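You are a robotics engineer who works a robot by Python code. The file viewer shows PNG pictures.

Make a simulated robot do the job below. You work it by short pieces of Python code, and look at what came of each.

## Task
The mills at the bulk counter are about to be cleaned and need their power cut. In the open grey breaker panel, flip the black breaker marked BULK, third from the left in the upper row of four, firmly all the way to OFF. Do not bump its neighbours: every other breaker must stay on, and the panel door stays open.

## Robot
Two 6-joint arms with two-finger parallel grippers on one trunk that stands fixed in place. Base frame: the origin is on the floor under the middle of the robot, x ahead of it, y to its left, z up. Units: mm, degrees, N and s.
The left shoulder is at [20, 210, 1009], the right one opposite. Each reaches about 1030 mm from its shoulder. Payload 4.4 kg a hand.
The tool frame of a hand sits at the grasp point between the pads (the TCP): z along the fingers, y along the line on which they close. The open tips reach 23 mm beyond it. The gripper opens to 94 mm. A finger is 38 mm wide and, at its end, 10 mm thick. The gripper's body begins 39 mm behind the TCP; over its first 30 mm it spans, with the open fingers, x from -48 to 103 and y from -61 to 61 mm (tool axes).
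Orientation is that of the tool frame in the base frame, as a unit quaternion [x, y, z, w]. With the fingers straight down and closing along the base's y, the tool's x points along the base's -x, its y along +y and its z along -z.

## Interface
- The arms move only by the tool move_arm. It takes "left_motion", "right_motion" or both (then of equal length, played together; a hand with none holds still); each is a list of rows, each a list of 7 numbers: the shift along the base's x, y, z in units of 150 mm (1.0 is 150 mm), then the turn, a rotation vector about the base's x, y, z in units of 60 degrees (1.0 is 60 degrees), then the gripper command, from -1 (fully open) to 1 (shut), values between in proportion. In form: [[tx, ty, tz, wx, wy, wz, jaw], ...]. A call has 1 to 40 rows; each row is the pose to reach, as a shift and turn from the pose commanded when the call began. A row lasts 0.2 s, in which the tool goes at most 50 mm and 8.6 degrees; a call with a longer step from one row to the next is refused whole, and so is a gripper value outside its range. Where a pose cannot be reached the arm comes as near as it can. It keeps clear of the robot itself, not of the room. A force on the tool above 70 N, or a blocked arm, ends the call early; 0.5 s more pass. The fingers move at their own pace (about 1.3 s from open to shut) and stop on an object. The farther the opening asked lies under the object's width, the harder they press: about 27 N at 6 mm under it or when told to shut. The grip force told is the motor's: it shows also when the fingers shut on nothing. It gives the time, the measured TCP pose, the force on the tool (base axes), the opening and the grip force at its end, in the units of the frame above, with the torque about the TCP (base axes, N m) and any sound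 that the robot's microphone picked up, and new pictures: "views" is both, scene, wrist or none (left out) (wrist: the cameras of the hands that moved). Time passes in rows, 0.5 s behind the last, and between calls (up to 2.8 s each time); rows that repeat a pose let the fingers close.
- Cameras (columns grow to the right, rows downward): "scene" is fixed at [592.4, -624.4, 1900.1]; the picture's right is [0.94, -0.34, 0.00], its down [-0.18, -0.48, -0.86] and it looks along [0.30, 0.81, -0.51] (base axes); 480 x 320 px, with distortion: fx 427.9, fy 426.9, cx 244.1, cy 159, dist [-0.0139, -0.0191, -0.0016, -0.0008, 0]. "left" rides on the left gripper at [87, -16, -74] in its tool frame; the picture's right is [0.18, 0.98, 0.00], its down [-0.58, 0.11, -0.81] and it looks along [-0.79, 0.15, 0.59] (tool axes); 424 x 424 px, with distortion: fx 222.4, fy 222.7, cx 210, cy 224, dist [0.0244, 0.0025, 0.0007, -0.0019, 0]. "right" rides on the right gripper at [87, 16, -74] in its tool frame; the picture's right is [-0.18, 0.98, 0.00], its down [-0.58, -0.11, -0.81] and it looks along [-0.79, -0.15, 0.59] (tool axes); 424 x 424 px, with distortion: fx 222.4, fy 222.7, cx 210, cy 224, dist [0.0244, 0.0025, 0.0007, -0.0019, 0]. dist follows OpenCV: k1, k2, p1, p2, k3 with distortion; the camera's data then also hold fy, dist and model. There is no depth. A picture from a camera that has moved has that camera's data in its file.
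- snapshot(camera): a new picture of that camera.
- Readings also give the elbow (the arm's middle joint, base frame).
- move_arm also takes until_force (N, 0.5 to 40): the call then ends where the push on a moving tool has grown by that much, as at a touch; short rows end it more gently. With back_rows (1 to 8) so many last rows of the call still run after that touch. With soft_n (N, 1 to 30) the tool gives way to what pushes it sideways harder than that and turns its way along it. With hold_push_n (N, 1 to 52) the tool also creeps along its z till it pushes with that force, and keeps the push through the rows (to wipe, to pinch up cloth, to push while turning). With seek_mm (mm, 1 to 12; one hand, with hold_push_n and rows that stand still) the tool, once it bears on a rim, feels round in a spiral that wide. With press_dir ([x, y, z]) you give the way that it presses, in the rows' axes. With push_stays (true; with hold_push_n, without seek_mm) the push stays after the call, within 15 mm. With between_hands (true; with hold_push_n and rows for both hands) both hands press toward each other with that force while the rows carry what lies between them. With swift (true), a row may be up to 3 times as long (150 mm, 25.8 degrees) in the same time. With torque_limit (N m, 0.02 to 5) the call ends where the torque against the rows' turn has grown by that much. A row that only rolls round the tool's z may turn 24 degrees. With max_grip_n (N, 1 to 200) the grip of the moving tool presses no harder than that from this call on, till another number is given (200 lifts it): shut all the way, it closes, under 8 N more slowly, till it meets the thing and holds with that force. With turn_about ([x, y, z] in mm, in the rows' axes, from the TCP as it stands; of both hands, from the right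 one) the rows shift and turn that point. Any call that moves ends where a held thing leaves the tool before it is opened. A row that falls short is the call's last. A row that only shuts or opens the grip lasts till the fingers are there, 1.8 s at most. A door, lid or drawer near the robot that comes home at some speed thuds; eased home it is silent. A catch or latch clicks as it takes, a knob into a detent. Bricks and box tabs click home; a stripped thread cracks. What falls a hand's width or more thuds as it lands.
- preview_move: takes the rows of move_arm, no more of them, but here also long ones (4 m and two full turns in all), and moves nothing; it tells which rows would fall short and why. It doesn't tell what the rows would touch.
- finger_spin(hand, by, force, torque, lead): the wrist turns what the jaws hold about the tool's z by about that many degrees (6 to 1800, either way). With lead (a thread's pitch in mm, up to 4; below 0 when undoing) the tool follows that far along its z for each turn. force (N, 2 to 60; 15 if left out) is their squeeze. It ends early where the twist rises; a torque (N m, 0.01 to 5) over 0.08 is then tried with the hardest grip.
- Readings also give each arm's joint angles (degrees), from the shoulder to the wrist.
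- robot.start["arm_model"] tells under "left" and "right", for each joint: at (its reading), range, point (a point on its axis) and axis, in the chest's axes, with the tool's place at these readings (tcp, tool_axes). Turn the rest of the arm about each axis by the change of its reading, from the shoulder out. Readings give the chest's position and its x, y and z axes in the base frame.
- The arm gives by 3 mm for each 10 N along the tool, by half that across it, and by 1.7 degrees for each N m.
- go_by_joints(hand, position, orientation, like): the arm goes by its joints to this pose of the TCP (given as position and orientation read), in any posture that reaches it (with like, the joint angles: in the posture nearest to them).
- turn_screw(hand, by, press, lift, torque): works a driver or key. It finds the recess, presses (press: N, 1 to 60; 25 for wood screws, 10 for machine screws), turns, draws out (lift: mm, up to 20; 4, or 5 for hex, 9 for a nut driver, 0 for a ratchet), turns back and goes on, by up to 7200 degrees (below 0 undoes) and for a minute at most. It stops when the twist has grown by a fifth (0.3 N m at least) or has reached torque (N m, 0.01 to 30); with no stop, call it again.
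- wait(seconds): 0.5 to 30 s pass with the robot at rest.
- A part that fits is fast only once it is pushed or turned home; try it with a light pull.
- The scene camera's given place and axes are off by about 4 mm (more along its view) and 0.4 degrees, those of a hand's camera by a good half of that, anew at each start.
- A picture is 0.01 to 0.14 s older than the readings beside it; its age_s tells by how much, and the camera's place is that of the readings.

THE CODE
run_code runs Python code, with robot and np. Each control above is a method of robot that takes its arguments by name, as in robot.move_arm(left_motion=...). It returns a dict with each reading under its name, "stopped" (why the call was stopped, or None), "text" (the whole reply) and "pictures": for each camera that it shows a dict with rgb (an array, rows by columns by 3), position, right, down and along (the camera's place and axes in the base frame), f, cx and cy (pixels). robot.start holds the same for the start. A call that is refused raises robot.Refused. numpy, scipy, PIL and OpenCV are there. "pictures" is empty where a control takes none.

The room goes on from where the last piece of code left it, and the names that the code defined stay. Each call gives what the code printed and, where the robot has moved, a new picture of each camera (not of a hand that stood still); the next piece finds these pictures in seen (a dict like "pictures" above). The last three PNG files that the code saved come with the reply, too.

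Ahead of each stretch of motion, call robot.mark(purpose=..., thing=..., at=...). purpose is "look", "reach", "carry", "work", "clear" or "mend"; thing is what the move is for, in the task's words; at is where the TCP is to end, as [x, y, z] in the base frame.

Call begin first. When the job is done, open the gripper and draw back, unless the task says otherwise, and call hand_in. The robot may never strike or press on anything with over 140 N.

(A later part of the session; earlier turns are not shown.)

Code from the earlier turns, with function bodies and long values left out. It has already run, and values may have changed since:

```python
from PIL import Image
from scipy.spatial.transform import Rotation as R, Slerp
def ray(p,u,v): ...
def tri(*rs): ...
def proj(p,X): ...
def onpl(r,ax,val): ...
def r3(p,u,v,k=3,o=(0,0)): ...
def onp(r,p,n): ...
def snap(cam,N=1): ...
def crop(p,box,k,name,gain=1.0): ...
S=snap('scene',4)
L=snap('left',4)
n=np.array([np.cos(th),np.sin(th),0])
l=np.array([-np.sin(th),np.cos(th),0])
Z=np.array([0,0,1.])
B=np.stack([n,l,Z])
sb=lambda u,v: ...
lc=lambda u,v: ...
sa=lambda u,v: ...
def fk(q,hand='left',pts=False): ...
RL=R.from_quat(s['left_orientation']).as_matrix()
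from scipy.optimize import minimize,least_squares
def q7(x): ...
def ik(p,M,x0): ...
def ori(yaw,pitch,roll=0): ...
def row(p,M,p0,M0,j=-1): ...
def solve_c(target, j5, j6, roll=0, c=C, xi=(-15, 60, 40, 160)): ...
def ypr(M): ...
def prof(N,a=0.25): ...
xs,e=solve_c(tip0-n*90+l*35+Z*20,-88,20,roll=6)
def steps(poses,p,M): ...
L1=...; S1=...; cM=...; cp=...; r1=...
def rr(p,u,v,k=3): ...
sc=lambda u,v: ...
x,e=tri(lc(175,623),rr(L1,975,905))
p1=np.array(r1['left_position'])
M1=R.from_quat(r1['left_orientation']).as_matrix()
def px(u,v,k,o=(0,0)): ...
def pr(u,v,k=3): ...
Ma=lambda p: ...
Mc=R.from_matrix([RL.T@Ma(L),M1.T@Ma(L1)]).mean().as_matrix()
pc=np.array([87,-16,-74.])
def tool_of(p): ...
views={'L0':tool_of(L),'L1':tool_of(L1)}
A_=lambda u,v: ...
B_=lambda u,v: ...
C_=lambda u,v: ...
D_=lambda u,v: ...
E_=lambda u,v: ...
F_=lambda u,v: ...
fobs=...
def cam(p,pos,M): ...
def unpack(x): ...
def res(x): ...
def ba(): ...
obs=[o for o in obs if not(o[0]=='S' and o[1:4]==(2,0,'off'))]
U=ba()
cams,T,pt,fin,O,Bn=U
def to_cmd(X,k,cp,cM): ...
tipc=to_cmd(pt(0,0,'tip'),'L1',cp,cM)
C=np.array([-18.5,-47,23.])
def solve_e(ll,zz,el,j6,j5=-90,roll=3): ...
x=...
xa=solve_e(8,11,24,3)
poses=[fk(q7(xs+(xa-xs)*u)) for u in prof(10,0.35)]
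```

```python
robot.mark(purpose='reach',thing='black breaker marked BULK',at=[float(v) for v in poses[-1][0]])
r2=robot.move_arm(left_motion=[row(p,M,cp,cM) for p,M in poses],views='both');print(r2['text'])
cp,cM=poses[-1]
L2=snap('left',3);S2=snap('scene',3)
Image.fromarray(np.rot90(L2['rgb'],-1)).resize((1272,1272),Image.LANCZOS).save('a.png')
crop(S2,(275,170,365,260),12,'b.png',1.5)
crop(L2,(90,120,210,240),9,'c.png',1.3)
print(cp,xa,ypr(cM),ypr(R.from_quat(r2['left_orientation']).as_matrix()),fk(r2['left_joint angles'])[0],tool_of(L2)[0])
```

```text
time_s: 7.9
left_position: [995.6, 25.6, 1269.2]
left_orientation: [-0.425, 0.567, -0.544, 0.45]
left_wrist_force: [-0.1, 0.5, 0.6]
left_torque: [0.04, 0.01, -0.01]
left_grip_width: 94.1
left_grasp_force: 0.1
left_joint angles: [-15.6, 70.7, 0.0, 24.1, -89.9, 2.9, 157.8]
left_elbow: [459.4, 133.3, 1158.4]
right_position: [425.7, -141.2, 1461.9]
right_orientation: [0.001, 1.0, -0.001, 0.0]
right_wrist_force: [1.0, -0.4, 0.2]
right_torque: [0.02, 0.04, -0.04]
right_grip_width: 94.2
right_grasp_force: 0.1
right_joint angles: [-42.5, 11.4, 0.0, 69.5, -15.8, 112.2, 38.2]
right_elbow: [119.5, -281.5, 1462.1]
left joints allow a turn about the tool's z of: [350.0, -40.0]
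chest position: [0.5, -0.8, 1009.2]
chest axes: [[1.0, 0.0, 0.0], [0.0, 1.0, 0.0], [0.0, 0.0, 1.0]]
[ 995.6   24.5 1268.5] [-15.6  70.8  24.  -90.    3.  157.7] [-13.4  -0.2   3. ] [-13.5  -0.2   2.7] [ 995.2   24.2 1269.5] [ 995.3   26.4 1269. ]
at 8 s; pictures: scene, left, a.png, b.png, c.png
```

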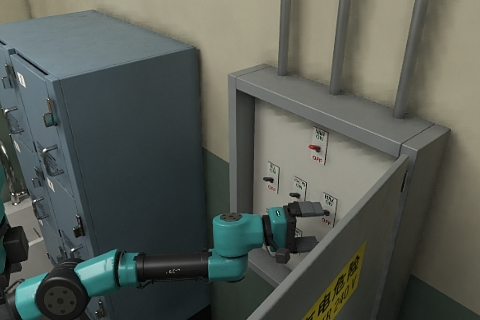

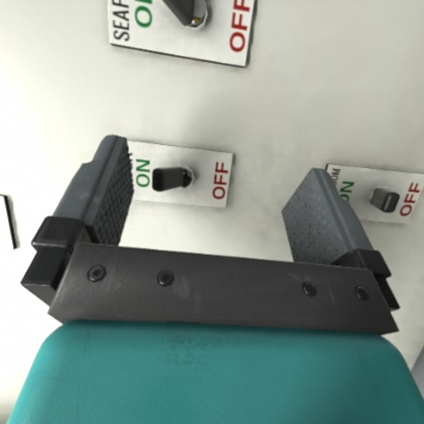

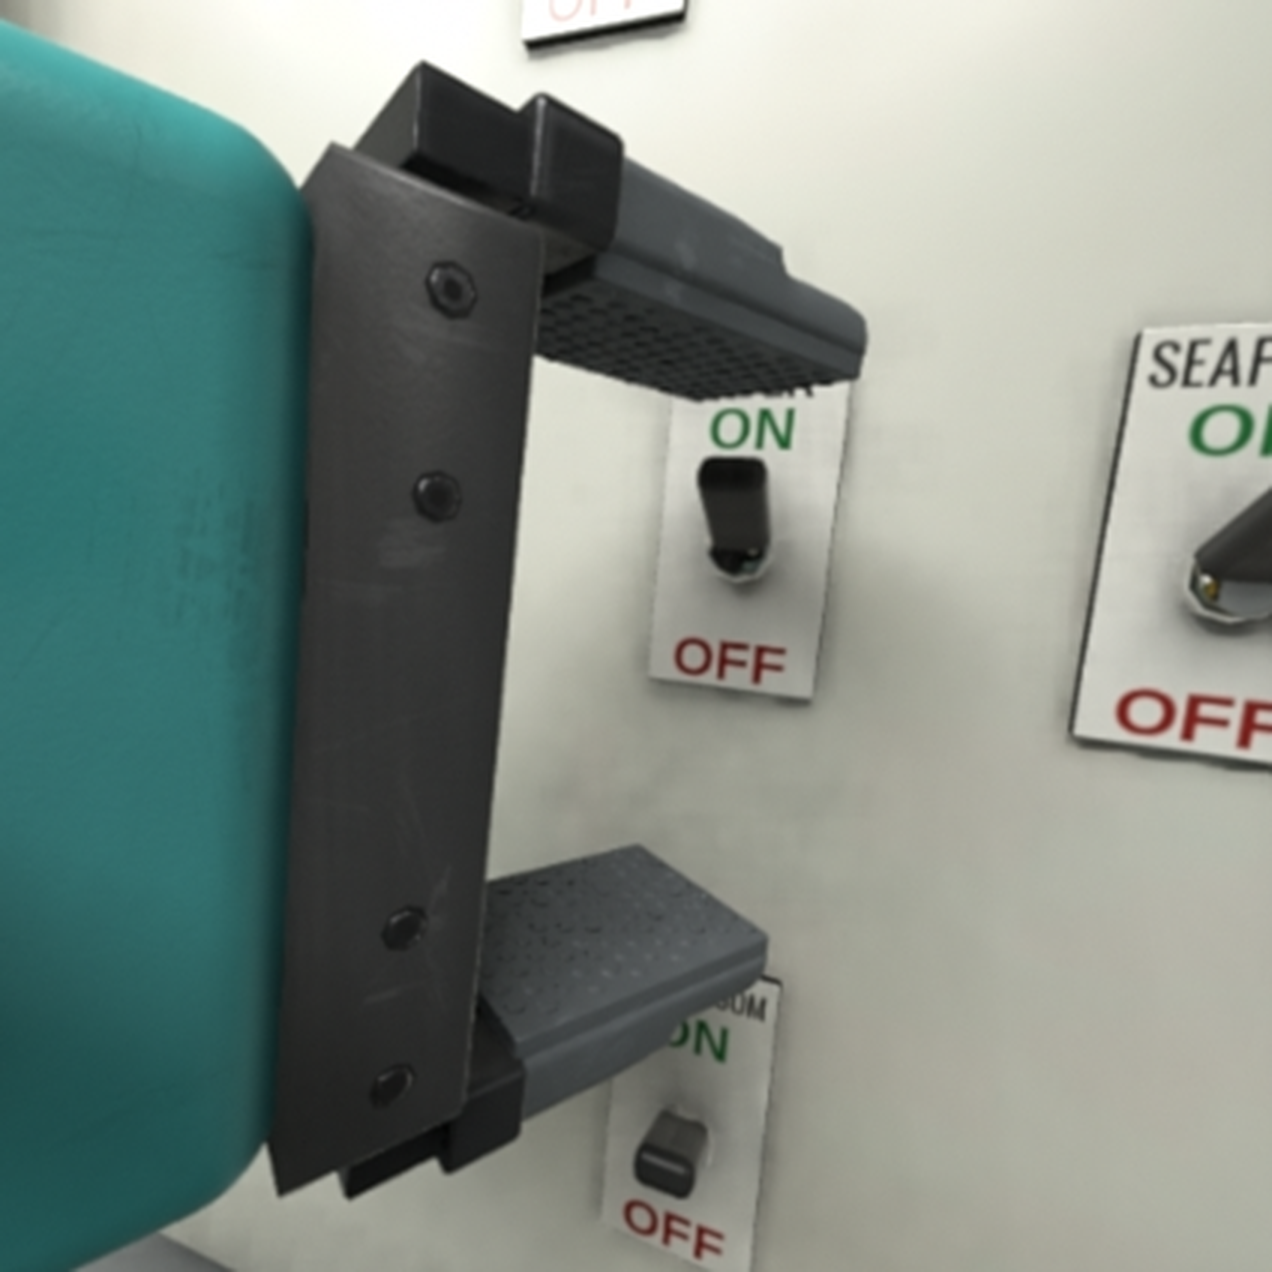

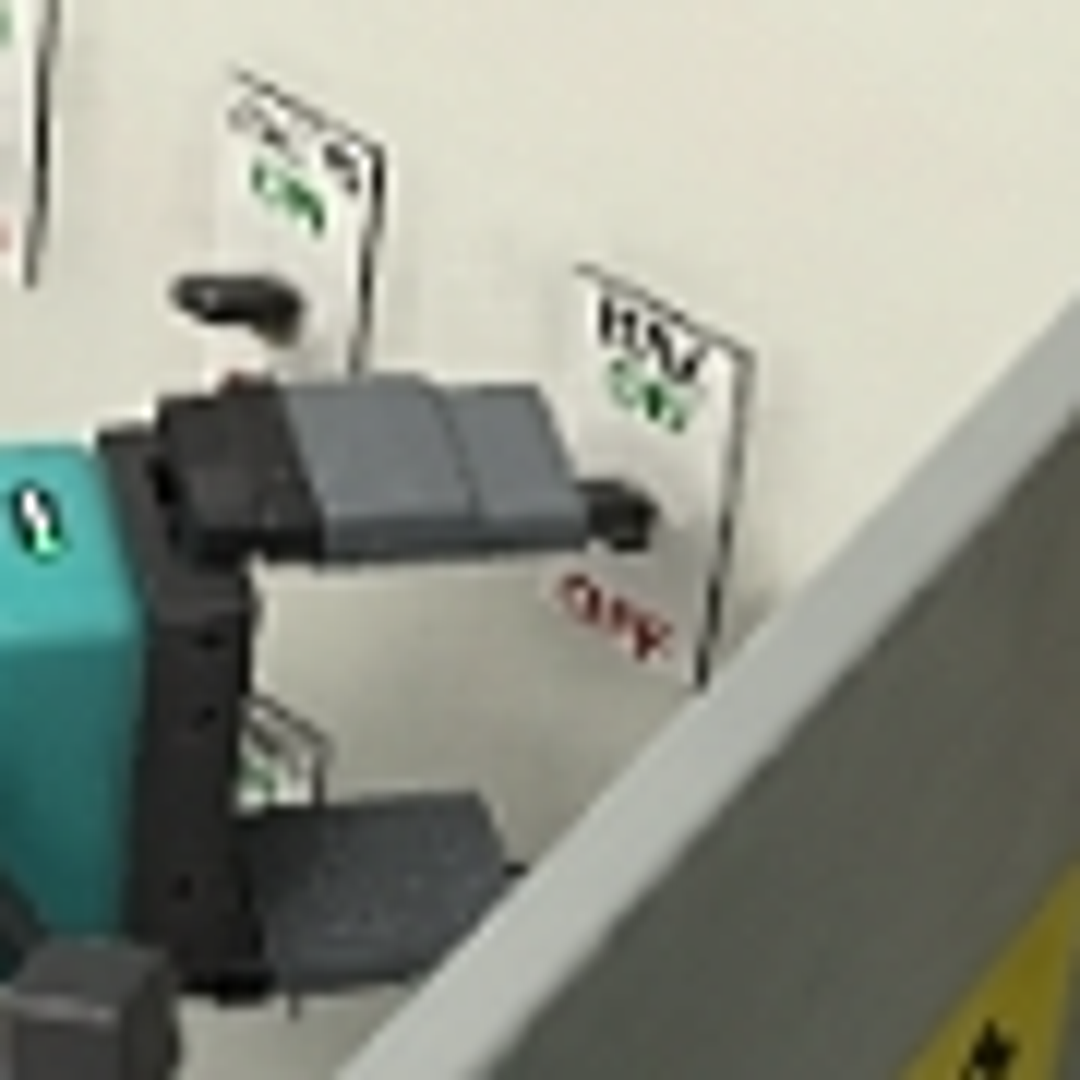

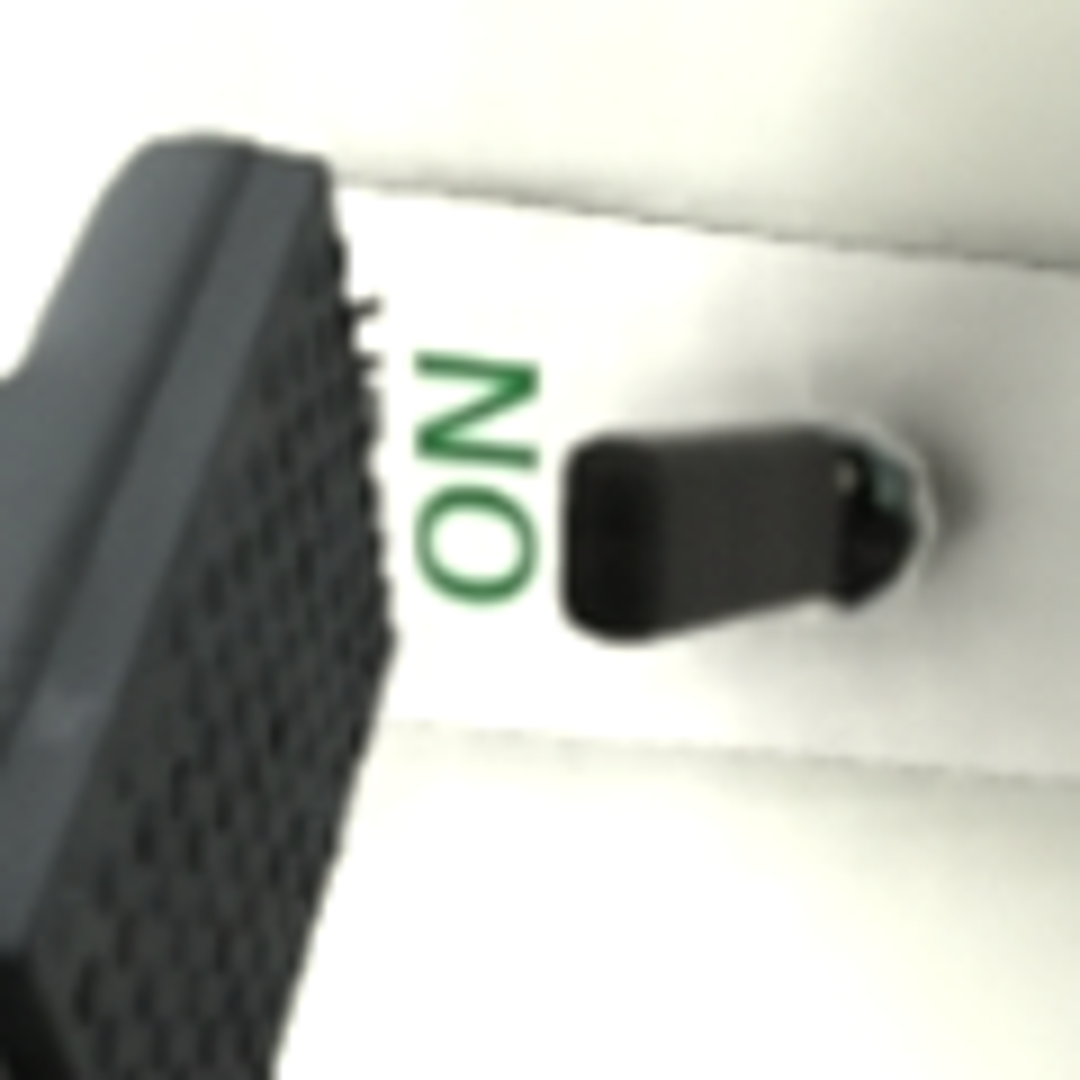

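```python
views['L2']=tool_of(L2)
G_=lambda u,v:px(u,v,9,(90,120));H_=lambda u,v:px(u,v,12,(275,170))
obs+=[('L2',0,0,'on',G_(477,477)),('L2',0,0,'tip',G_(612,538)),('L2',0,0,'off',pr(729,661)),('L2',0,0,'bl',pr(650,677)),('L2',0,0,'br',pr(812,697)),('L2',-1,0,'tl',pr(1143,330)),('L2',-1,0,'bl',pr(1076,735)),('L2',0,1,'tr',pr(780,985)),('L2',0,1,'off',pr(672,1230)),('L2',0,1,'tip',pr(663,1174))]
fobs+=[('S','L2',(1,-1),H_(583,546)),('S','L2',(-1,1),H_(478,793))]
U=ba();cams,T,pt,fin,O,Bn=U
tipc=to_cmd(pt(0,0,'tip'),'L2',cp,cM);print('tip cmd',tipc,B@tipc)
for nm,a,b in [('tip',E_(412,360),G_(612,538)),('top edge',E_(384,365),G_(562,538)),('low tip',pr(971,861),pr(663,1174)),('low top',pr(971,853),pr(663,1158))]:
    x,e=tri(ray(cams['L1'],*a),ray(cams['L2'],*b));print(nm,B@(x-pt(0,0,'tip')),e)
print('pivot',B@(onp(ray(cams['L2'],*pr(740,553)),O,Bn[0])-pt(0,0,'tip')))
```

```text
cost 22.161930615810682 166
[-0.77, -1.83, -1.6, -0.24, -0.21, -0.27, -0.75, -3.86, 0.77, 0.19, -0.0, 0.04, 5.23, -1.73, -1.85, 0.43, -0.36, -0.57, -0.64, -0.55, -0.0, 0.7, 1.37, -1.6, -0.61, 1.07, -0.09, 6.09, 0.05, 0.18, 0.07, 0.04, -0.04, 0.07, 0.12, -0.39, -0.22, 0.08, -0.01, -0.06, -0.14, 0.28, 0.21, 0.02, -0.02, -0.02]
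tip [1020.4   26.6 1303.6] [ 963.4 -337.5 1303.6] O [ 990.  -337.3 1290.2] dist 1058.1319484006106
L0 [ 420.8  159.  1462. ] corner-tip [-513.4  285.2  135.5]
L1 [ 873.8   23.2 1295.1] corner-tip [-98.2  41.3  30.5]
L2 [ 995.2   26.6 1269.2] corner-tip [ 4.4  9.1 14.5]
[ 0.3  0.3 -0.5 -0.1 -0.4  0.8 -0.2 -0.2  0.5 -0.3  0.1 -0.   0.5  0.2 -0.2 -0.   0.3 -0.2 -0.1 -0.6 -0.1  0.5  0.4 -0.4 -0.1 -0.2 -0.1  0.2  0.2 -0.   0.1
  0.1  0.3 -0.   0.3  0.1 -0.2  0.  -1.   0.1 -1.1  0.1  0.5 -0.3  2.  -0.1 -0.3 -0.3  0.4 -0.2  0.1 -0.4  0.8  0.1 -1.4  0.6  1.   0.1 -0.8  0.1 -0.8 -0.3
  1.2  0.   1.5  0.5 -0.   0.2  0.3 -0.4 -0.1 -0.1 -0.5 -0.4 -0.1  0.8 -0.4  0.2  0.3 -0.4 -0.8 -0.1  1.1 -1.  -0.9  0.3  0.  -0.6 -0.3  0.6  1.1  0.2 -0.4
 -0.5 -0.5  1.2  0.6  0.6  0.3 -1.  -0.8  0.1  0.2  0.1 -0.3  1.2 -0.9 -0.8  0.4 -0.4 -0.8 -0.1  0.1  0.2 -0.1  0.9  0.4 -0.1  0.  -0.5]
tip cmd [1020.9   24.5 1302.8] [ 963.  -339.6 1302.8]
tip [ 1.   0.  -0.1] [0.0, 0.0]
top edge [1.  0.3 3.1] [0.1, 0.1]
low tip [  -0.4    0.  -149.1] [0.2, 0.2]
low top [  -1.8   -0.1 -144.4] [0.1, 0.1]
pivot [ 26.6   0.4 -14.7]
at 8 s; pictures: none, as the robot has not moved
```

```python
C=fin((-1,-1));print(B@(cp+cM@C-tipc))
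zs=[12,8,4.5,1.5,-1.5,-4.5,-7.5,-10.5,-13,-15,-17,-18.5,-20,-21.5]
els=np.interp([-z for z in zs],[-14.5,-5,6,21.5],[24,22.5,22.5,28]);j6s=np.interp([-z for z in zs],[-14.5,-5,6,21.5],[3,2,2,4])
xk=[solve_e(8.5,z,e,j) for z,e,j in zip(zs,els,j6s)]
poses=[fk(q7(x)) for x in xk]
for p,M in poses: print(p,ypr(M),B@(p+M@C-tipc),B@(p+M@np.array([-19,59,23])-tipc))
rows=[row(p,M,cp,cM) for p,M in poses]
pv=robot.preview_move(left_motion=rows)['text'];print(pv)
if 'every row' in pv:
    robot.mark(purpose='work',thing='black breaker marked BULK',at=[float(v) for v in poses[-1][0]])
    r3_=robot.move_arm(left_motion=rows,until_force=30,views='both');print(r3_['text'],r3_['stopped'])
    L3=snap('left',3);S3=snap('scene',3)
    Image.fromarray(np.rot90(L3['rgb'],-1)).resize((1272,1272),Image.LANCZOS).save('a.png')
    crop(S3,(275,170,365,260),12,'b.png',1.5)
    crop(L3,(70,120,190,240),9,'c.png',1.3)
    p,M=fk(r3_['left_joint angles']);print('corner by joints',B@(p+M@C-tipc))
    p,M=tool_of(L3);print('corner by camera',B@(p+M@C-pt(0,0,'tip')))
```

```text
[ 4.4  9.1 14.6]
[ 996.5   24.2 1265.9] [-13.6  -0.2   3. ] [ 5.1  8.5 12. ] [  8.4  13.7 -94.9]
[ 998.    24.8 1261.8] [-13.8  -0.    3. ] [6.7 8.5 8. ] [ 10.2  13.6 -98.9]
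[ 999.3   25.4 1258.3] [-13.9   0.1   3. ] [8.  8.5 4.5] [  11.7   13.5 -102.4]
[1000.1   25.7 1255.3] [-13.9  -0.1   3. ] [9.  8.5 1.5] [  12.4   13.7 -105.4]
[1000.9   26.1 1252.4] [-13.8  -0.3   3. ] [10.   8.5 -1.5] [  13.2   13.8 -108.4]
[1001.7   26.5 1249.5] [-13.8  -0.4   3. ] [11.   8.5 -4.5] [  13.9   14.  -111.4]
[1002.2   26.8 1246.6] [-13.7  -0.9   3. ] [11.9  8.5 -7.5] [  14.1   14.5 -114.4]
[1002.2   27.1 1243.9] [-13.5  -1.6   3. ] [ 12.5   8.5 -10.5] [  13.6   15.3 -117.4]
[1002.2   27.3 1241.7] [-13.4  -2.2   3. ] [ 13.    8.5 -13. ] [  13.2   15.9 -119.8]
[1002.1   27.5 1239.9] [-13.3  -2.7   3. ] [ 13.3   8.5 -15. ] [  12.7   16.4 -121.8]
[1002.    27.6 1238.1] [-13.2  -3.1   3. ] [ 13.5   8.5 -17. ] [  12.2   16.9 -123.7]
[1001.8   27.7 1236.8] [-13.1  -3.5   3. ] [ 13.6   8.5 -18.5] [  11.8   17.2 -125.2]
[1001.7   27.8 1235.4] [-13.1  -3.8   3. ] [ 13.8   8.5 -20. ] [  11.4   17.6 -126.7]
[1001.5   27.8 1234.1] [-13.   -4.2   3. ] [ 13.8   8.5 -21.5] [  10.9   18.  -128.1]
every row is in reach
time_s: 11.0
left_position: [1001.3, 27.5, 1238.8]
left_orientation: [-0.435, 0.583, -0.524, 0.444]
left_wrist_force: [-9.1, 0.1, 5.9]
left_torque: [0.01, -0.55, 0.1]
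left_grip_width: 94.1
left_grasp_force: 0.2
left_joint angles: [-14.6, 70.6, 0.0, 27.2, -93.8, 3.5, 161.1]
left_elbow: [460.5, 142.4, 1158.6]
right_position: [425.2, -141.1, 1462.0]
right_orientation: [0.001, 1.0, -0.001, 0.0]
right_wrist_force: [0.1, -1.0, -0.5]
right_torque: [0.03, -0.03, -0.02]
right_grip_width: 94.2
right_grasp_force: 0.0
right_joint angles: [-42.5, 11.4, 0.0, 69.5, -15.8, 112.2, 38.2]
right_elbow: [117.5, -282.0, 1459.7]
left joints allow a turn about the tool's z of: [340.0, -50.0]
chest position: [0.2, -0.8, 1009.2]
chest axes: [[1.0, 0.0002, 0.0003], [-0.0002, 1.0, 0.0], [-0.0003, 0.0, 1.0]]
heard: click None
corner by joints [ 12.7   8.2 -16.3]
corner by camera [ 12.2   8.5 -17.9]
at 11 s; pictures: scene, left, a.png, b.png, c.png
```

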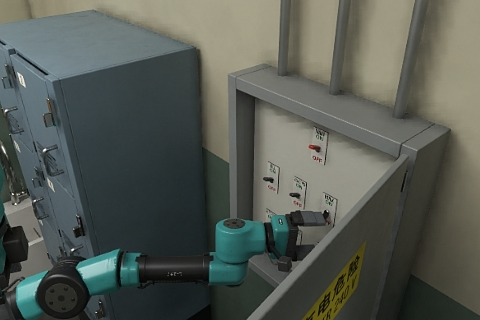

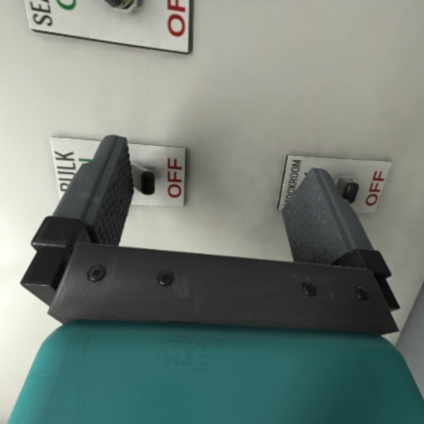

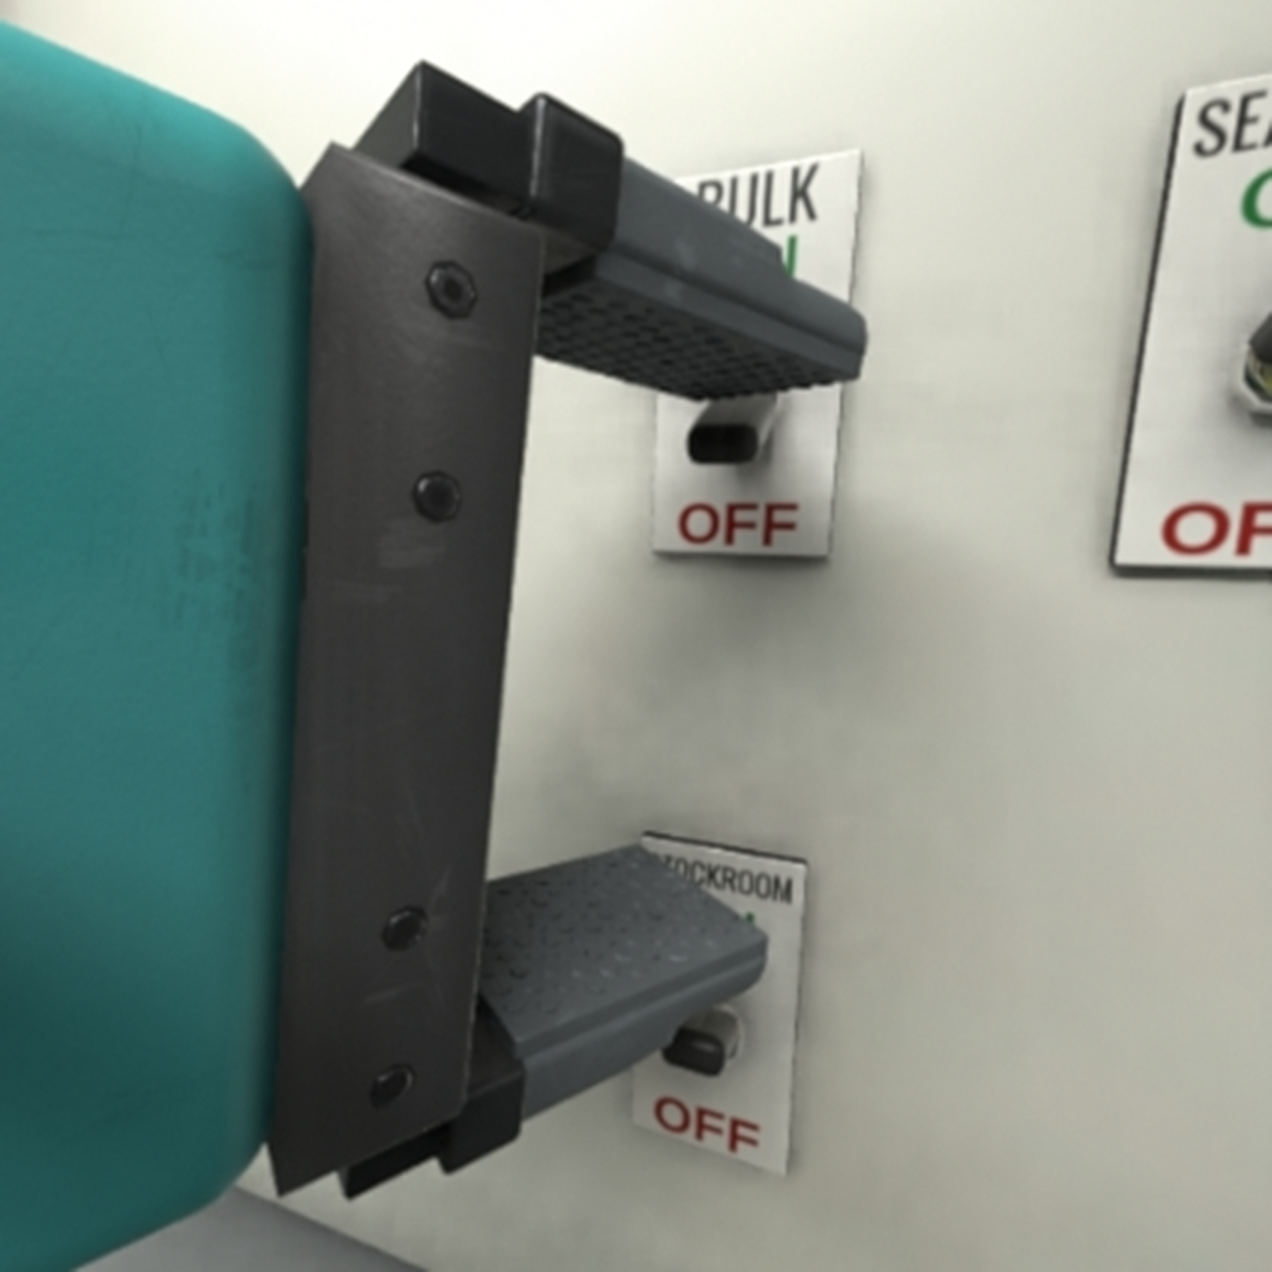

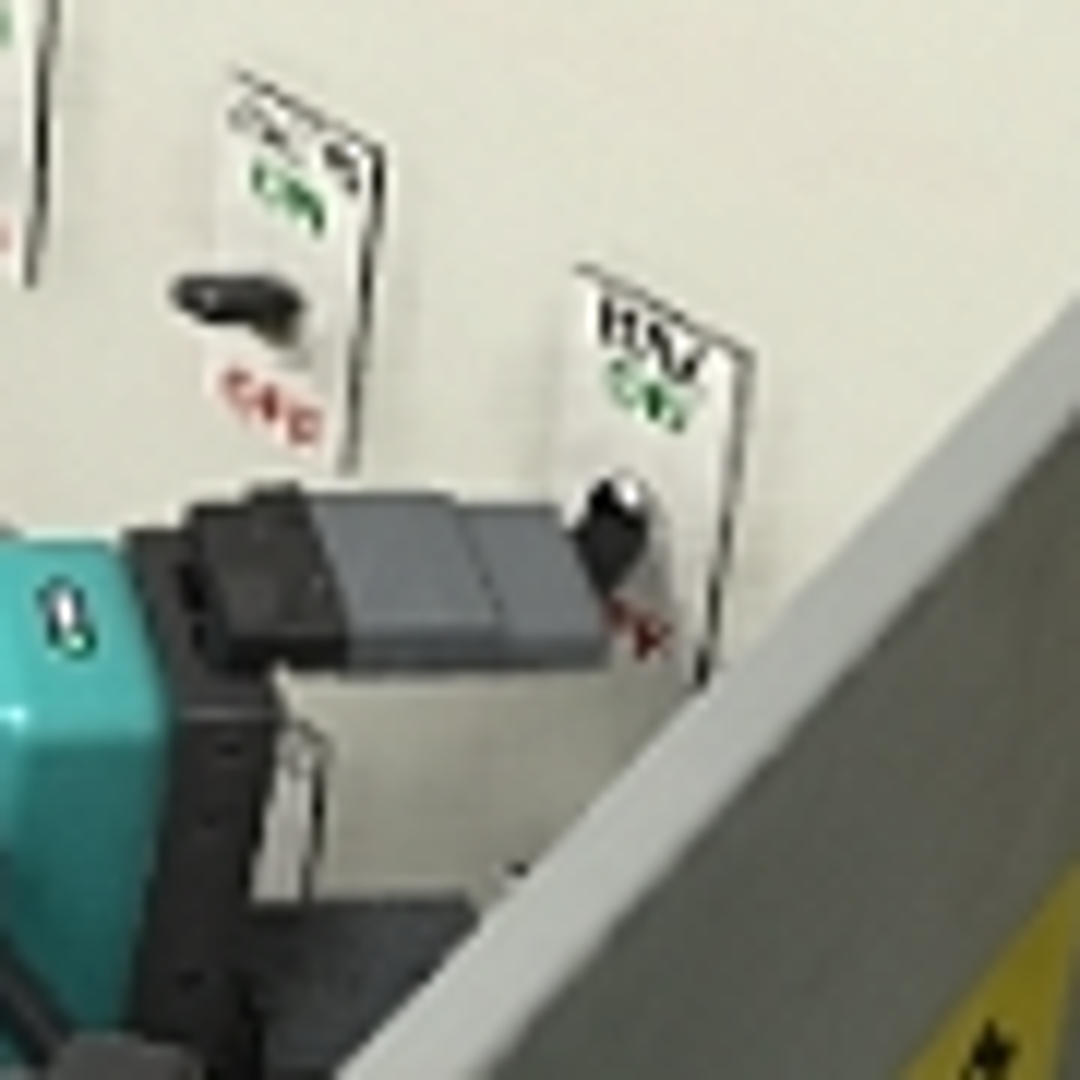

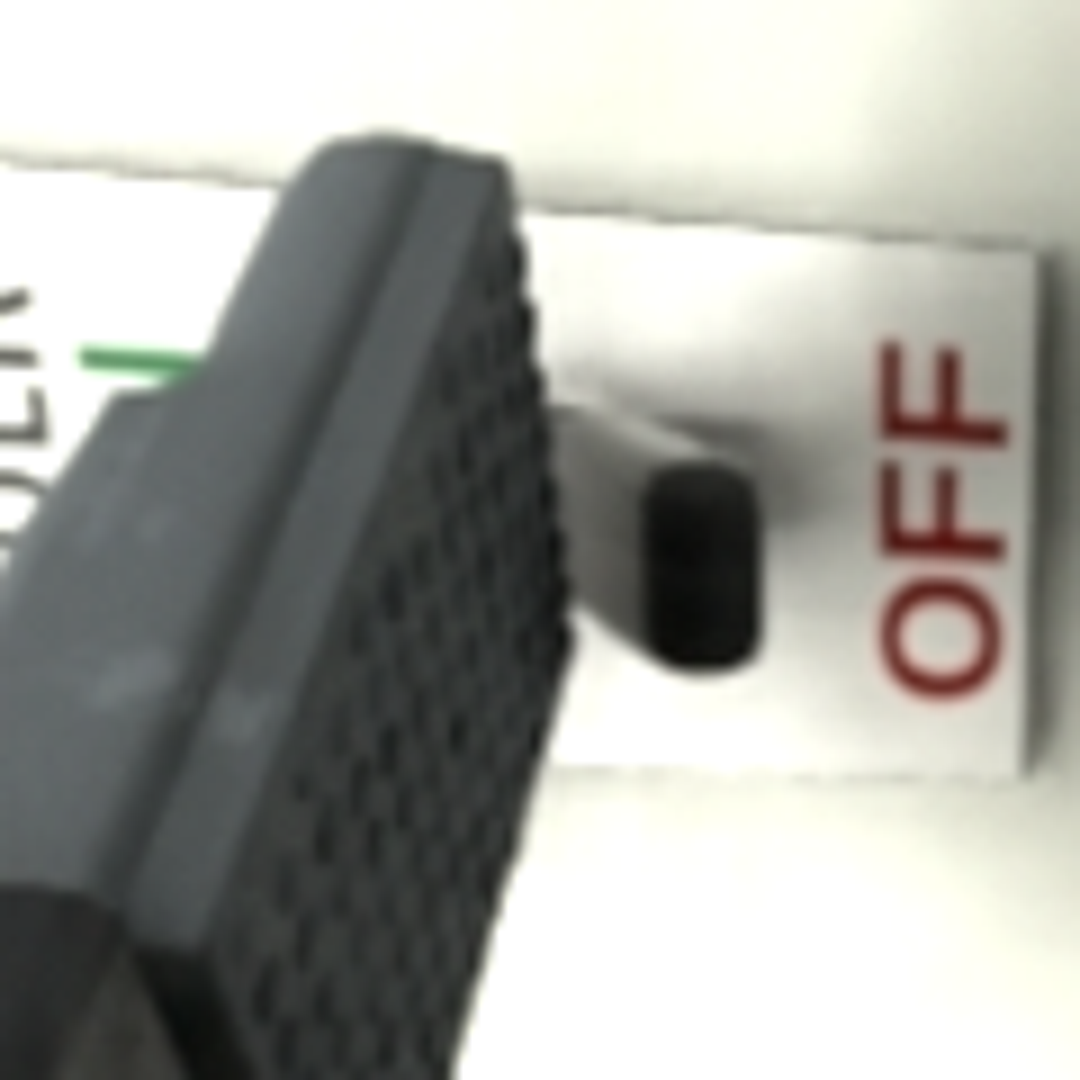

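```python
cp,cM=poses[-1]
views['L3']=tool_of(L3);I_=lambda u,v:px(u,v,9,(70,120))
obs+=[('L3',0,0,'off',I_(942,520)),('L3',0,0,'br',I_(1035,253)),('L3',0,0,'bl',I_(1022,772)),('L3',0,0,'tr',pr(861,150)),('L3',-1,0,'bl',pr(1117,564)),('L3',0,1,'tr',pr(805,864)),('L3',0,1,'off',pr(706,1126))]
U=ba();cams,T,pt,fin,O,Bn=U
piv=onp(ray(cams['L2'],*pr(740,553)),O,Bn[0])
on=pt(0,0,'tip')-piv;Lr=np.linalg.norm(on);print('ON',Bn@on,Lr,np.degrees(np.arcsin(on[2]/Lr)))
def lever(c,uv,piv):
    o,d=ray(c,*uv);w=o-piv;b=w@d;t=-b-np.sqrt(b*b-w@w+Lr**2);v=w+d*t;return Bn@v,np.degrees(np.arcsin(v[2]/Lr))
print('now',lever(cams['L3'],I_(702,570),piv))
print('stockroom',lever(cams['L3'],pr(692,1058),piv-Z*149.5))
```

```text
cost 24.26440643545334 186
[-0.86, -1.87, -1.59, -0.24, -0.2, -0.28, -0.78, -3.83, 0.9, 0.2, 0.01, 0.04, 5.39, -1.45, -2.37, 0.46, -0.32, -0.48, -0.66, -0.49, -0.0, 0.77, 1.33, -1.54, -0.62, 1.05, 0.01, 6.13, 0.03, 0.23, 0.04, 0.05, -0.02, 0.08, 0.01, -0.21, -0.55, 0.08, 0.02, -0.04, -0.23, 0.51, -0.25, 0.02, -0.0, -0.02, 0.22, -0.45, 0.9, 0.0, -0.06, -0.01]
tip [1020.5   26.9 1303.1] [ 963.6 -337.3 1303.1] O [ 990.2 -337.1 1289.6] dist 1058.0733865989246
L0 [ 420.8  159.  1461.9] corner-tip [-513.6  285.   135.8]
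L1 [ 873.7   23.3 1294.8] corner-tip [-98.4  41.3  30.5]
L2 [ 995.1   26.9 1268.8] corner-tip [ 4.3  9.1 14.5]
L3 [1000.5   29.2 1238.9] corner-tip [ 12.1   7.7 -16.5]
[ 0.4  0.3 -0.5 -0.1 -0.4  0.8 -0.2 -0.2  0.5 -0.3  0.1 -0.   0.5  0.2 -0.2 -0.   0.3 -0.2 -0.1 -0.6 -0.1  0.6  0.4 -0.4 -0.1 -0.2 -0.   0.2  0.2 -0.1  0.1
  0.1  0.3 -0.   0.4  0.2 -0.2  0.1 -1.   0.2 -1.   0.2  0.6 -0.3  2.  -0.1 -0.2 -0.3  0.4 -0.2  0.2 -0.4  0.9  0.  -1.5  0.6  1.   0.1 -0.8  0.1 -0.8 -0.3
  1.1  0.   1.4  0.6 -0.   0.3  0.3 -0.4 -0.1 -0.2 -0.5 -0.4 -0.   0.8 -0.4  0.1  0.2 -0.5 -0.7 -0.1  1.1 -1.  -0.9  0.3  0.1 -0.5 -0.2  0.5  1.2  0.4 -0.4
 -0.5 -0.3  1.2  0.5  0.7  0.3 -1.  -0.8  0.1  0.2 -0.3  0.4 -0.5 -0.2  0.2 -0.1  0.1 -0.6  0.1  0.5 -0.  -0.4  0.1  0.1  0.1 -0.3  1.2 -0.9 -0.7  0.4 -0.4
 -0.8 -0.1  0.1  0.2 -0.1  0.9  0.4 -0.  -0.  -0.5]
ON [-26.7  -0.2  14.7] 30.46888742221847 28.89891924498828
now (array([-27.9,  -0.3, -12.3]), np.float64(-23.863085229399218))
stockroom (array([-27.2,  -0.6,  13.8]), np.float64(26.889994080795866))
at 11 s; pictures: none, as the robot has not moved
```

```python
xe,e=solve_c(tipc-n*150+l*55+Z*10,-88,24,roll=8,c=C);print(xe,e)
poses=[fk(q7(xk[-1]+(xe-xk[-1])*u)) for u in prof(10,0.3)]
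ok=True
for p,M in poses:
    a=B@(p+M@C-tipc);b=B@(p+M@np.array([-19,59,23])-tipc);print(p,ypr(M),a,b)
    if a[0]>-5 and a[2]<-21.5: ok=False
    if b[0]>-10 and b[2]<-131: ok=False
rows=[row(p,M,cp,cM) for p,M in poses]
pv=robot.preview_move(left_motion=rows)['text'];print(pv,ok,steps(poses,cp,cM))
if ok and 'every row' in pv:
    robot.mark(purpose='clear',thing='black breaker marked BULK',at=[float(v) for v in poses[-1][0]])
    r4=robot.move_arm(left_motion=rows,views='both');print(r4['text'])
    cp,cM=poses[-1]
    L4=snap('left',3);S4=snap('scene',3)
    Image.fromarray(np.rot90(L4['rgb'],-1)).resize((1272,1272),Image.LANCZOS).save('a.png')
    crop(S4,(220,90,400,290),6,'b.png',1.3)
    Image.fromarray(np.clip(np.abs(S4['rgb'].astype(int)-S['rgb'])*4,0,255).astype(np.uint8)).resize((1440,960)).save('c.png')
```

```text
[-23.9  37.8  80.6 -88.   24.  159.4] 9.001859564864564e-10
[ 999.5   26.6 1236.1] [-12.9  -4.7   3. ] [ 11.9   7.9 -19.7] [   8.1   17.9 -126.3]
[ 992.7   23.2 1241.9] [-12.6  -6.3   3. ] [  5.4   6.5 -14.7] [  -0.9   18.2 -120.9]
[ 978.8   18.2 1250.8] [-12.1  -9.    3.1] [-7.5  5.8 -7.1] [ -18.    20.3 -112.7]
[ 958.2   13.7 1260. ] [-11.4 -12.2   3.5] [-26.5   7.7   0.4] [ -41.7   25.9 -104. ]
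[ 933.3   11.  1267.5] [-10.7 -15.4   4.1] [-48.9  12.7   6.2] [-68.5  34.7 -96.8]
[ 904.6   10.1 1273. ] [ -9.8 -18.5   4.9] [-74.5  20.8   9.9] [-98.3  46.9 -91.2]
[ 872.2   11.3 1276.4] [ -8.8 -21.6   6. ] [-102.9   32.1   11.6] [-130.5   62.3  -87.3]
[ 842.6   13.9 1277.7] [ -7.8 -24.    7.1] [-128.4   43.9   11.3] [-159.1   77.7  -85.5]
[ 823.9   16.2 1277.7] [ -7.1 -25.5   7.8] [-144.5   52.1   10.4] [-176.9   88.   -85.1]
[ 817.5   17.1 1277.5] [ -6.9 -26.    8. ] [-150.   55.   10.] [-182.9   91.7  -85.1]
every row is in reach True [32.6  3.3]
time_s: 13.4
left_position: [816.2, 18.5, 1277.4]
left_orientation: [-0.511, 0.677, -0.368, 0.381]
left_wrist_force: [0.4, 0.0, -0.9]
left_torque: [0.01, 0.01, -0.03]
left_grip_width: 94.1
left_grasp_force: 0.0
left_joint angles: [-23.9, 37.6, 0.0, 81.0, -88.4, 23.8, 159.8]
left_elbow: [312.5, 205.7, 1378.4]
right_position: [425.6, -141.2, 1461.9]
right_orientation: [0.001, 1.0, -0.001, 0.0]
right_wrist_force: [-0.5, 0.4, -0.2]
right_torque: [-0.02, 0.03, -0.02]
right_grip_width: 94.2
right_grasp_force: 0.1
right_joint angles: [-42.5, 11.4, 0.0, 69.5, -15.8, 112.2, 38.2]
right_elbow: [116.9, -280.9, 1461.9]
left joints allow a turn about the tool's z of: [330.0, -10.0]
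chest position: [0.5, -0.8, 1009.2]
chest axes: [[1.0, 0.0, 0.0], [0.0, 1.0, 0.0], [0.0, 0.0, 1.0]]
at 13 s; pictures: scene, left, a.png, b.png, c.png
```

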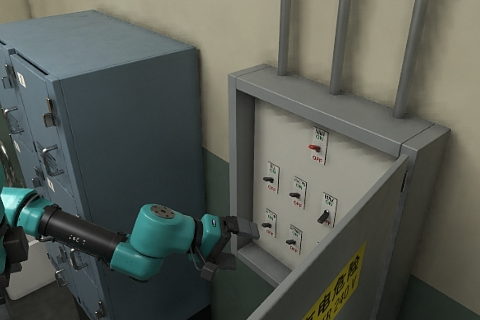

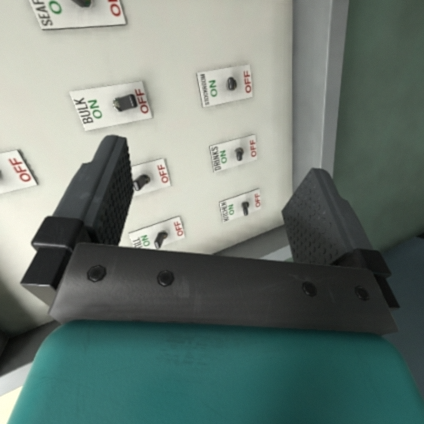

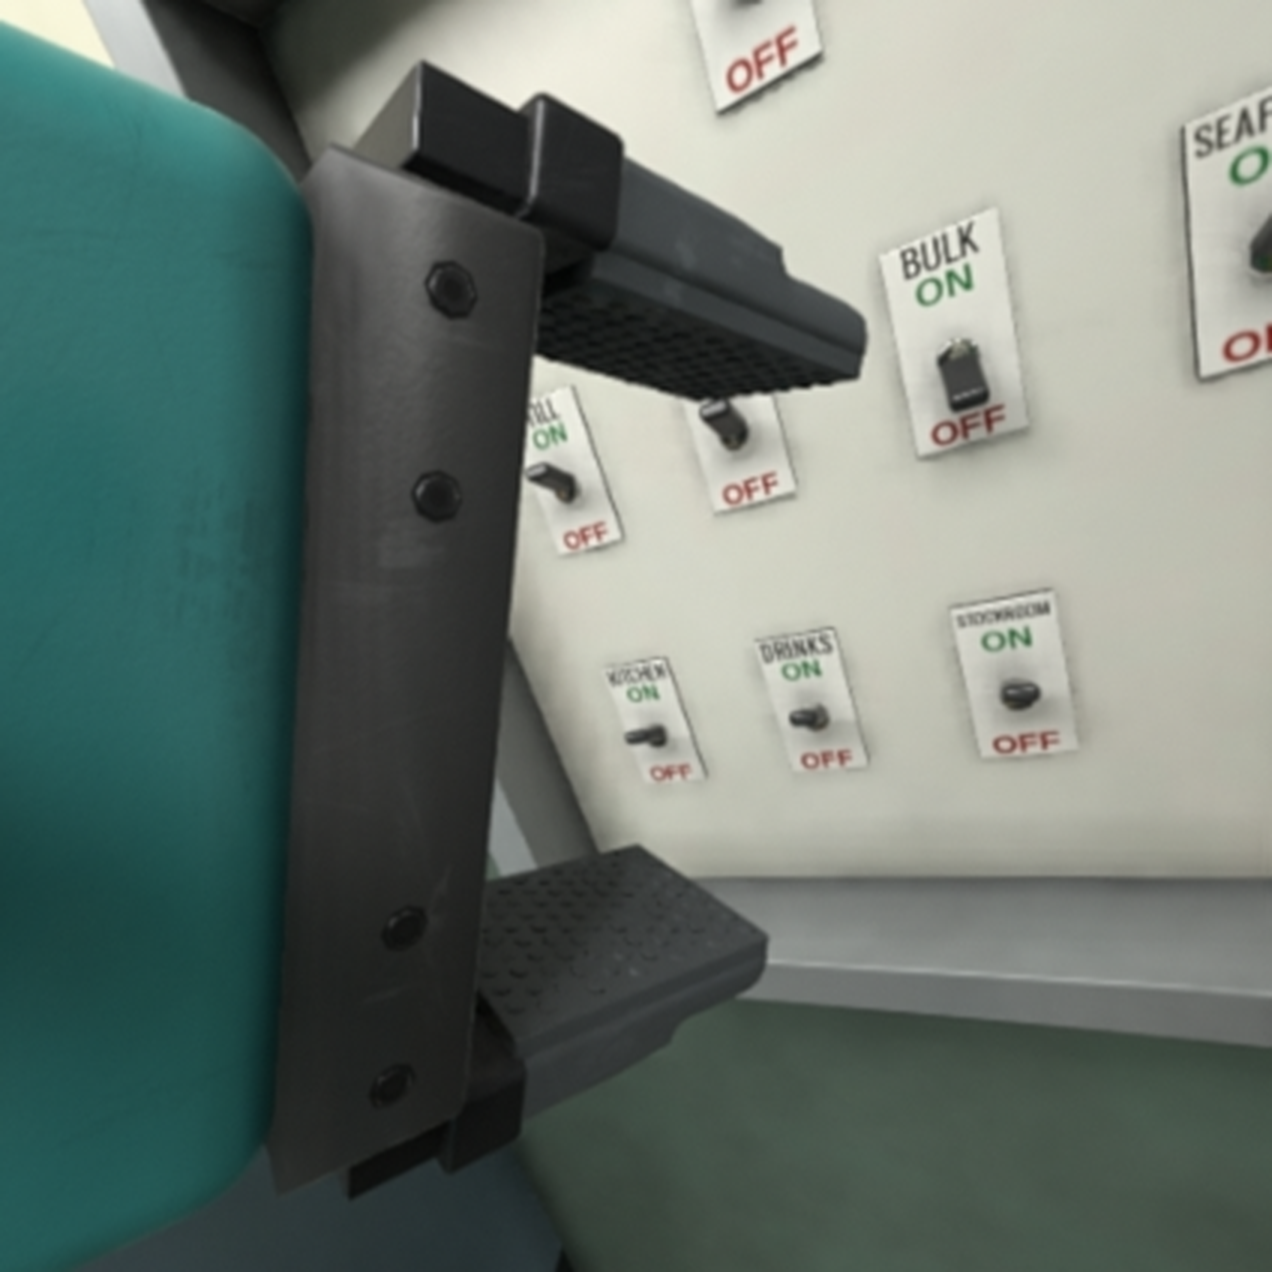

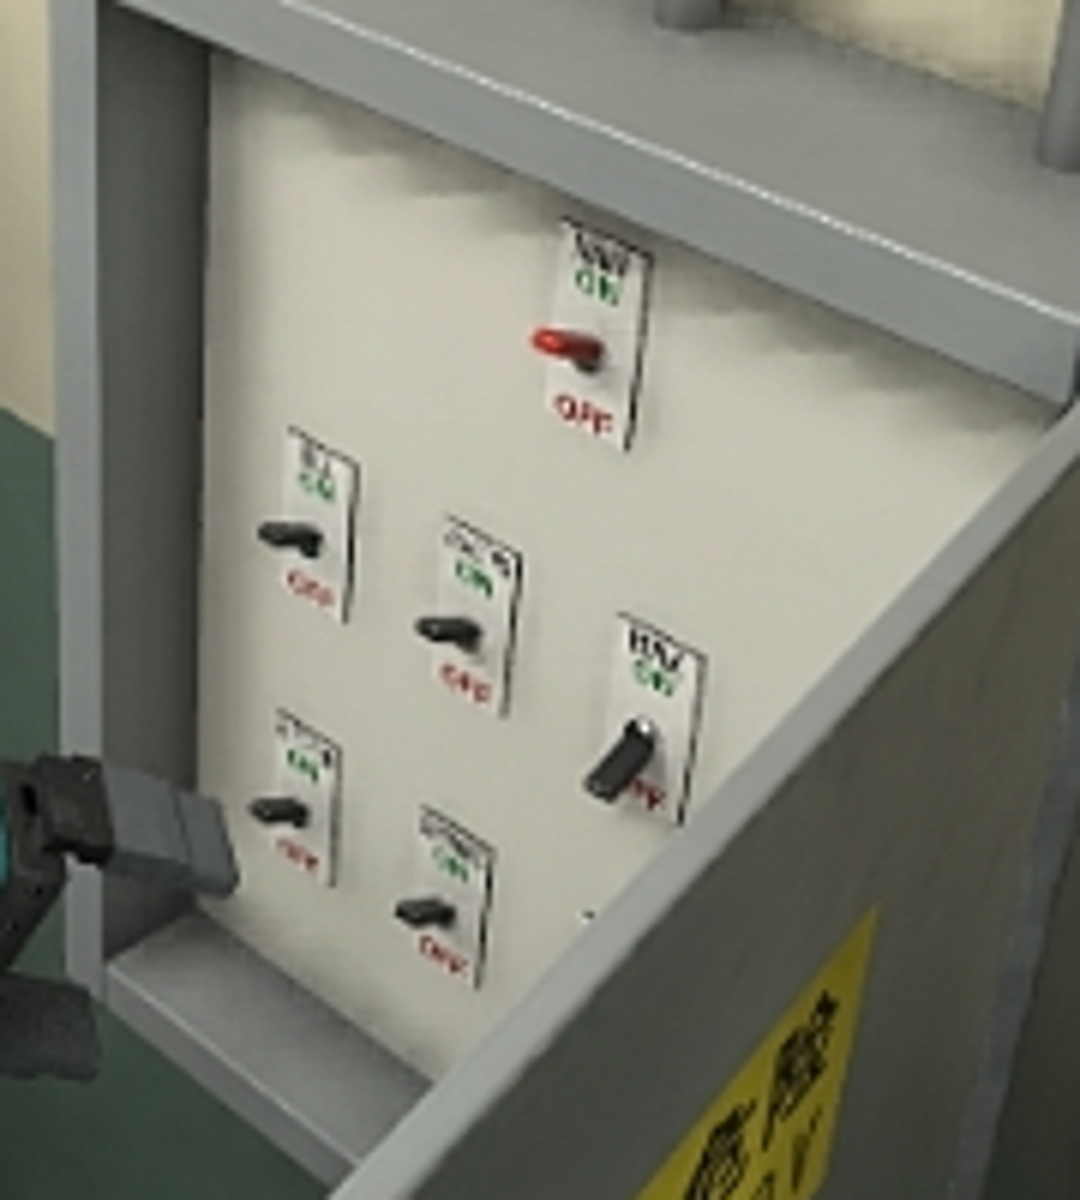

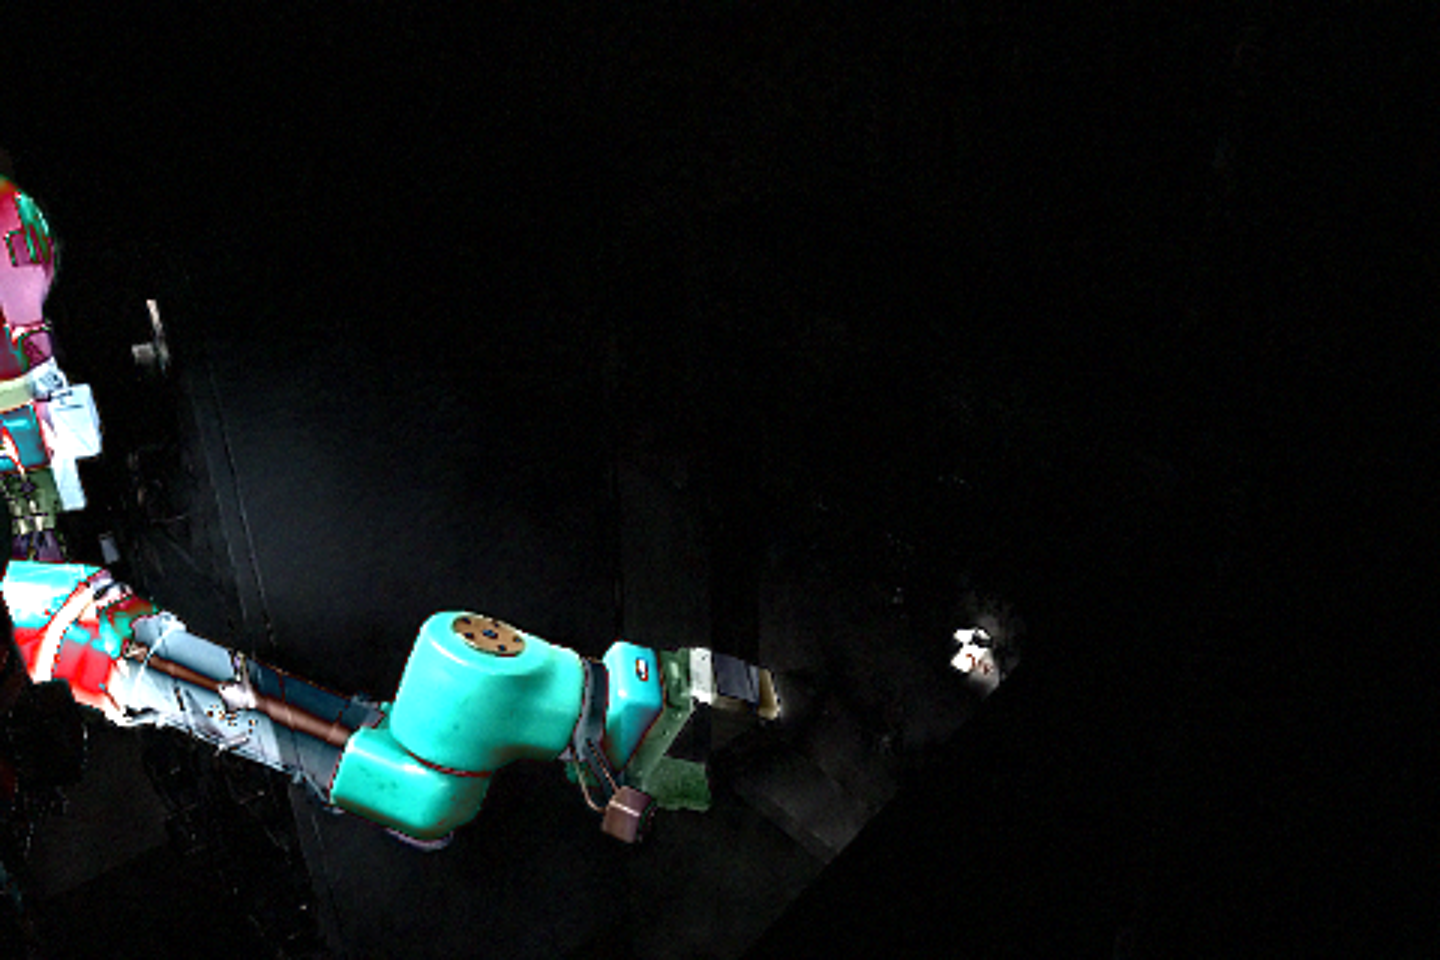

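```python
views['L4']=tool_of(L4)
obs+=[('L4',0,0,'off',pr(968,426)),('L4',0,0,'on',pr(944,286)),('L4',0,0,'tr',pr(997,207)),('L4',0,0,'tl',pr(880,256)),('L4',0,0,'bl',pr(918,457)),('L4',0,0,'br',pr(1028,427)),('L4',0,1,'off',pr(1026,742)),('L4',0,1,'on',pr(1006,638))]
import io,contextlib
with contextlib.redirect_stdout(io.StringIO()): cams,T,pt,fin,O,Bn=ba()
on=pt(0,0,'tip')-O;Lr=np.linalg.norm(on);print('ON was',np.degrees(np.arcsin(on[2]/Lr)))
print('pressed',lever(cams['L3'],I_(702,570),O))
print('released',lever(cams['L4'],pr(970,403),O),lever(cams['S'],C_(598,791),O))
print('stockroom',lever(cams['L4'],pr(1021,697),O-Z*149.5))
```

```text
ON was 26.853928528712153
pressed (array([-26.7,   0.1, -13.4]), np.float64(-26.6237306962554))
released (array([-26.1,  -0.2, -14.7]), np.float64(-29.324101919112508)) (array([-26.9,  -0.8, -13.1]), np.float64(-25.864765117717813))
stockroom (array([-27.5,   0.3,  11.7]), np.float64(23.09986106812792))
at 13 s; pictures: none, as the robot has not moved
```

Request:
hand_in()

```text
Handed in.
```

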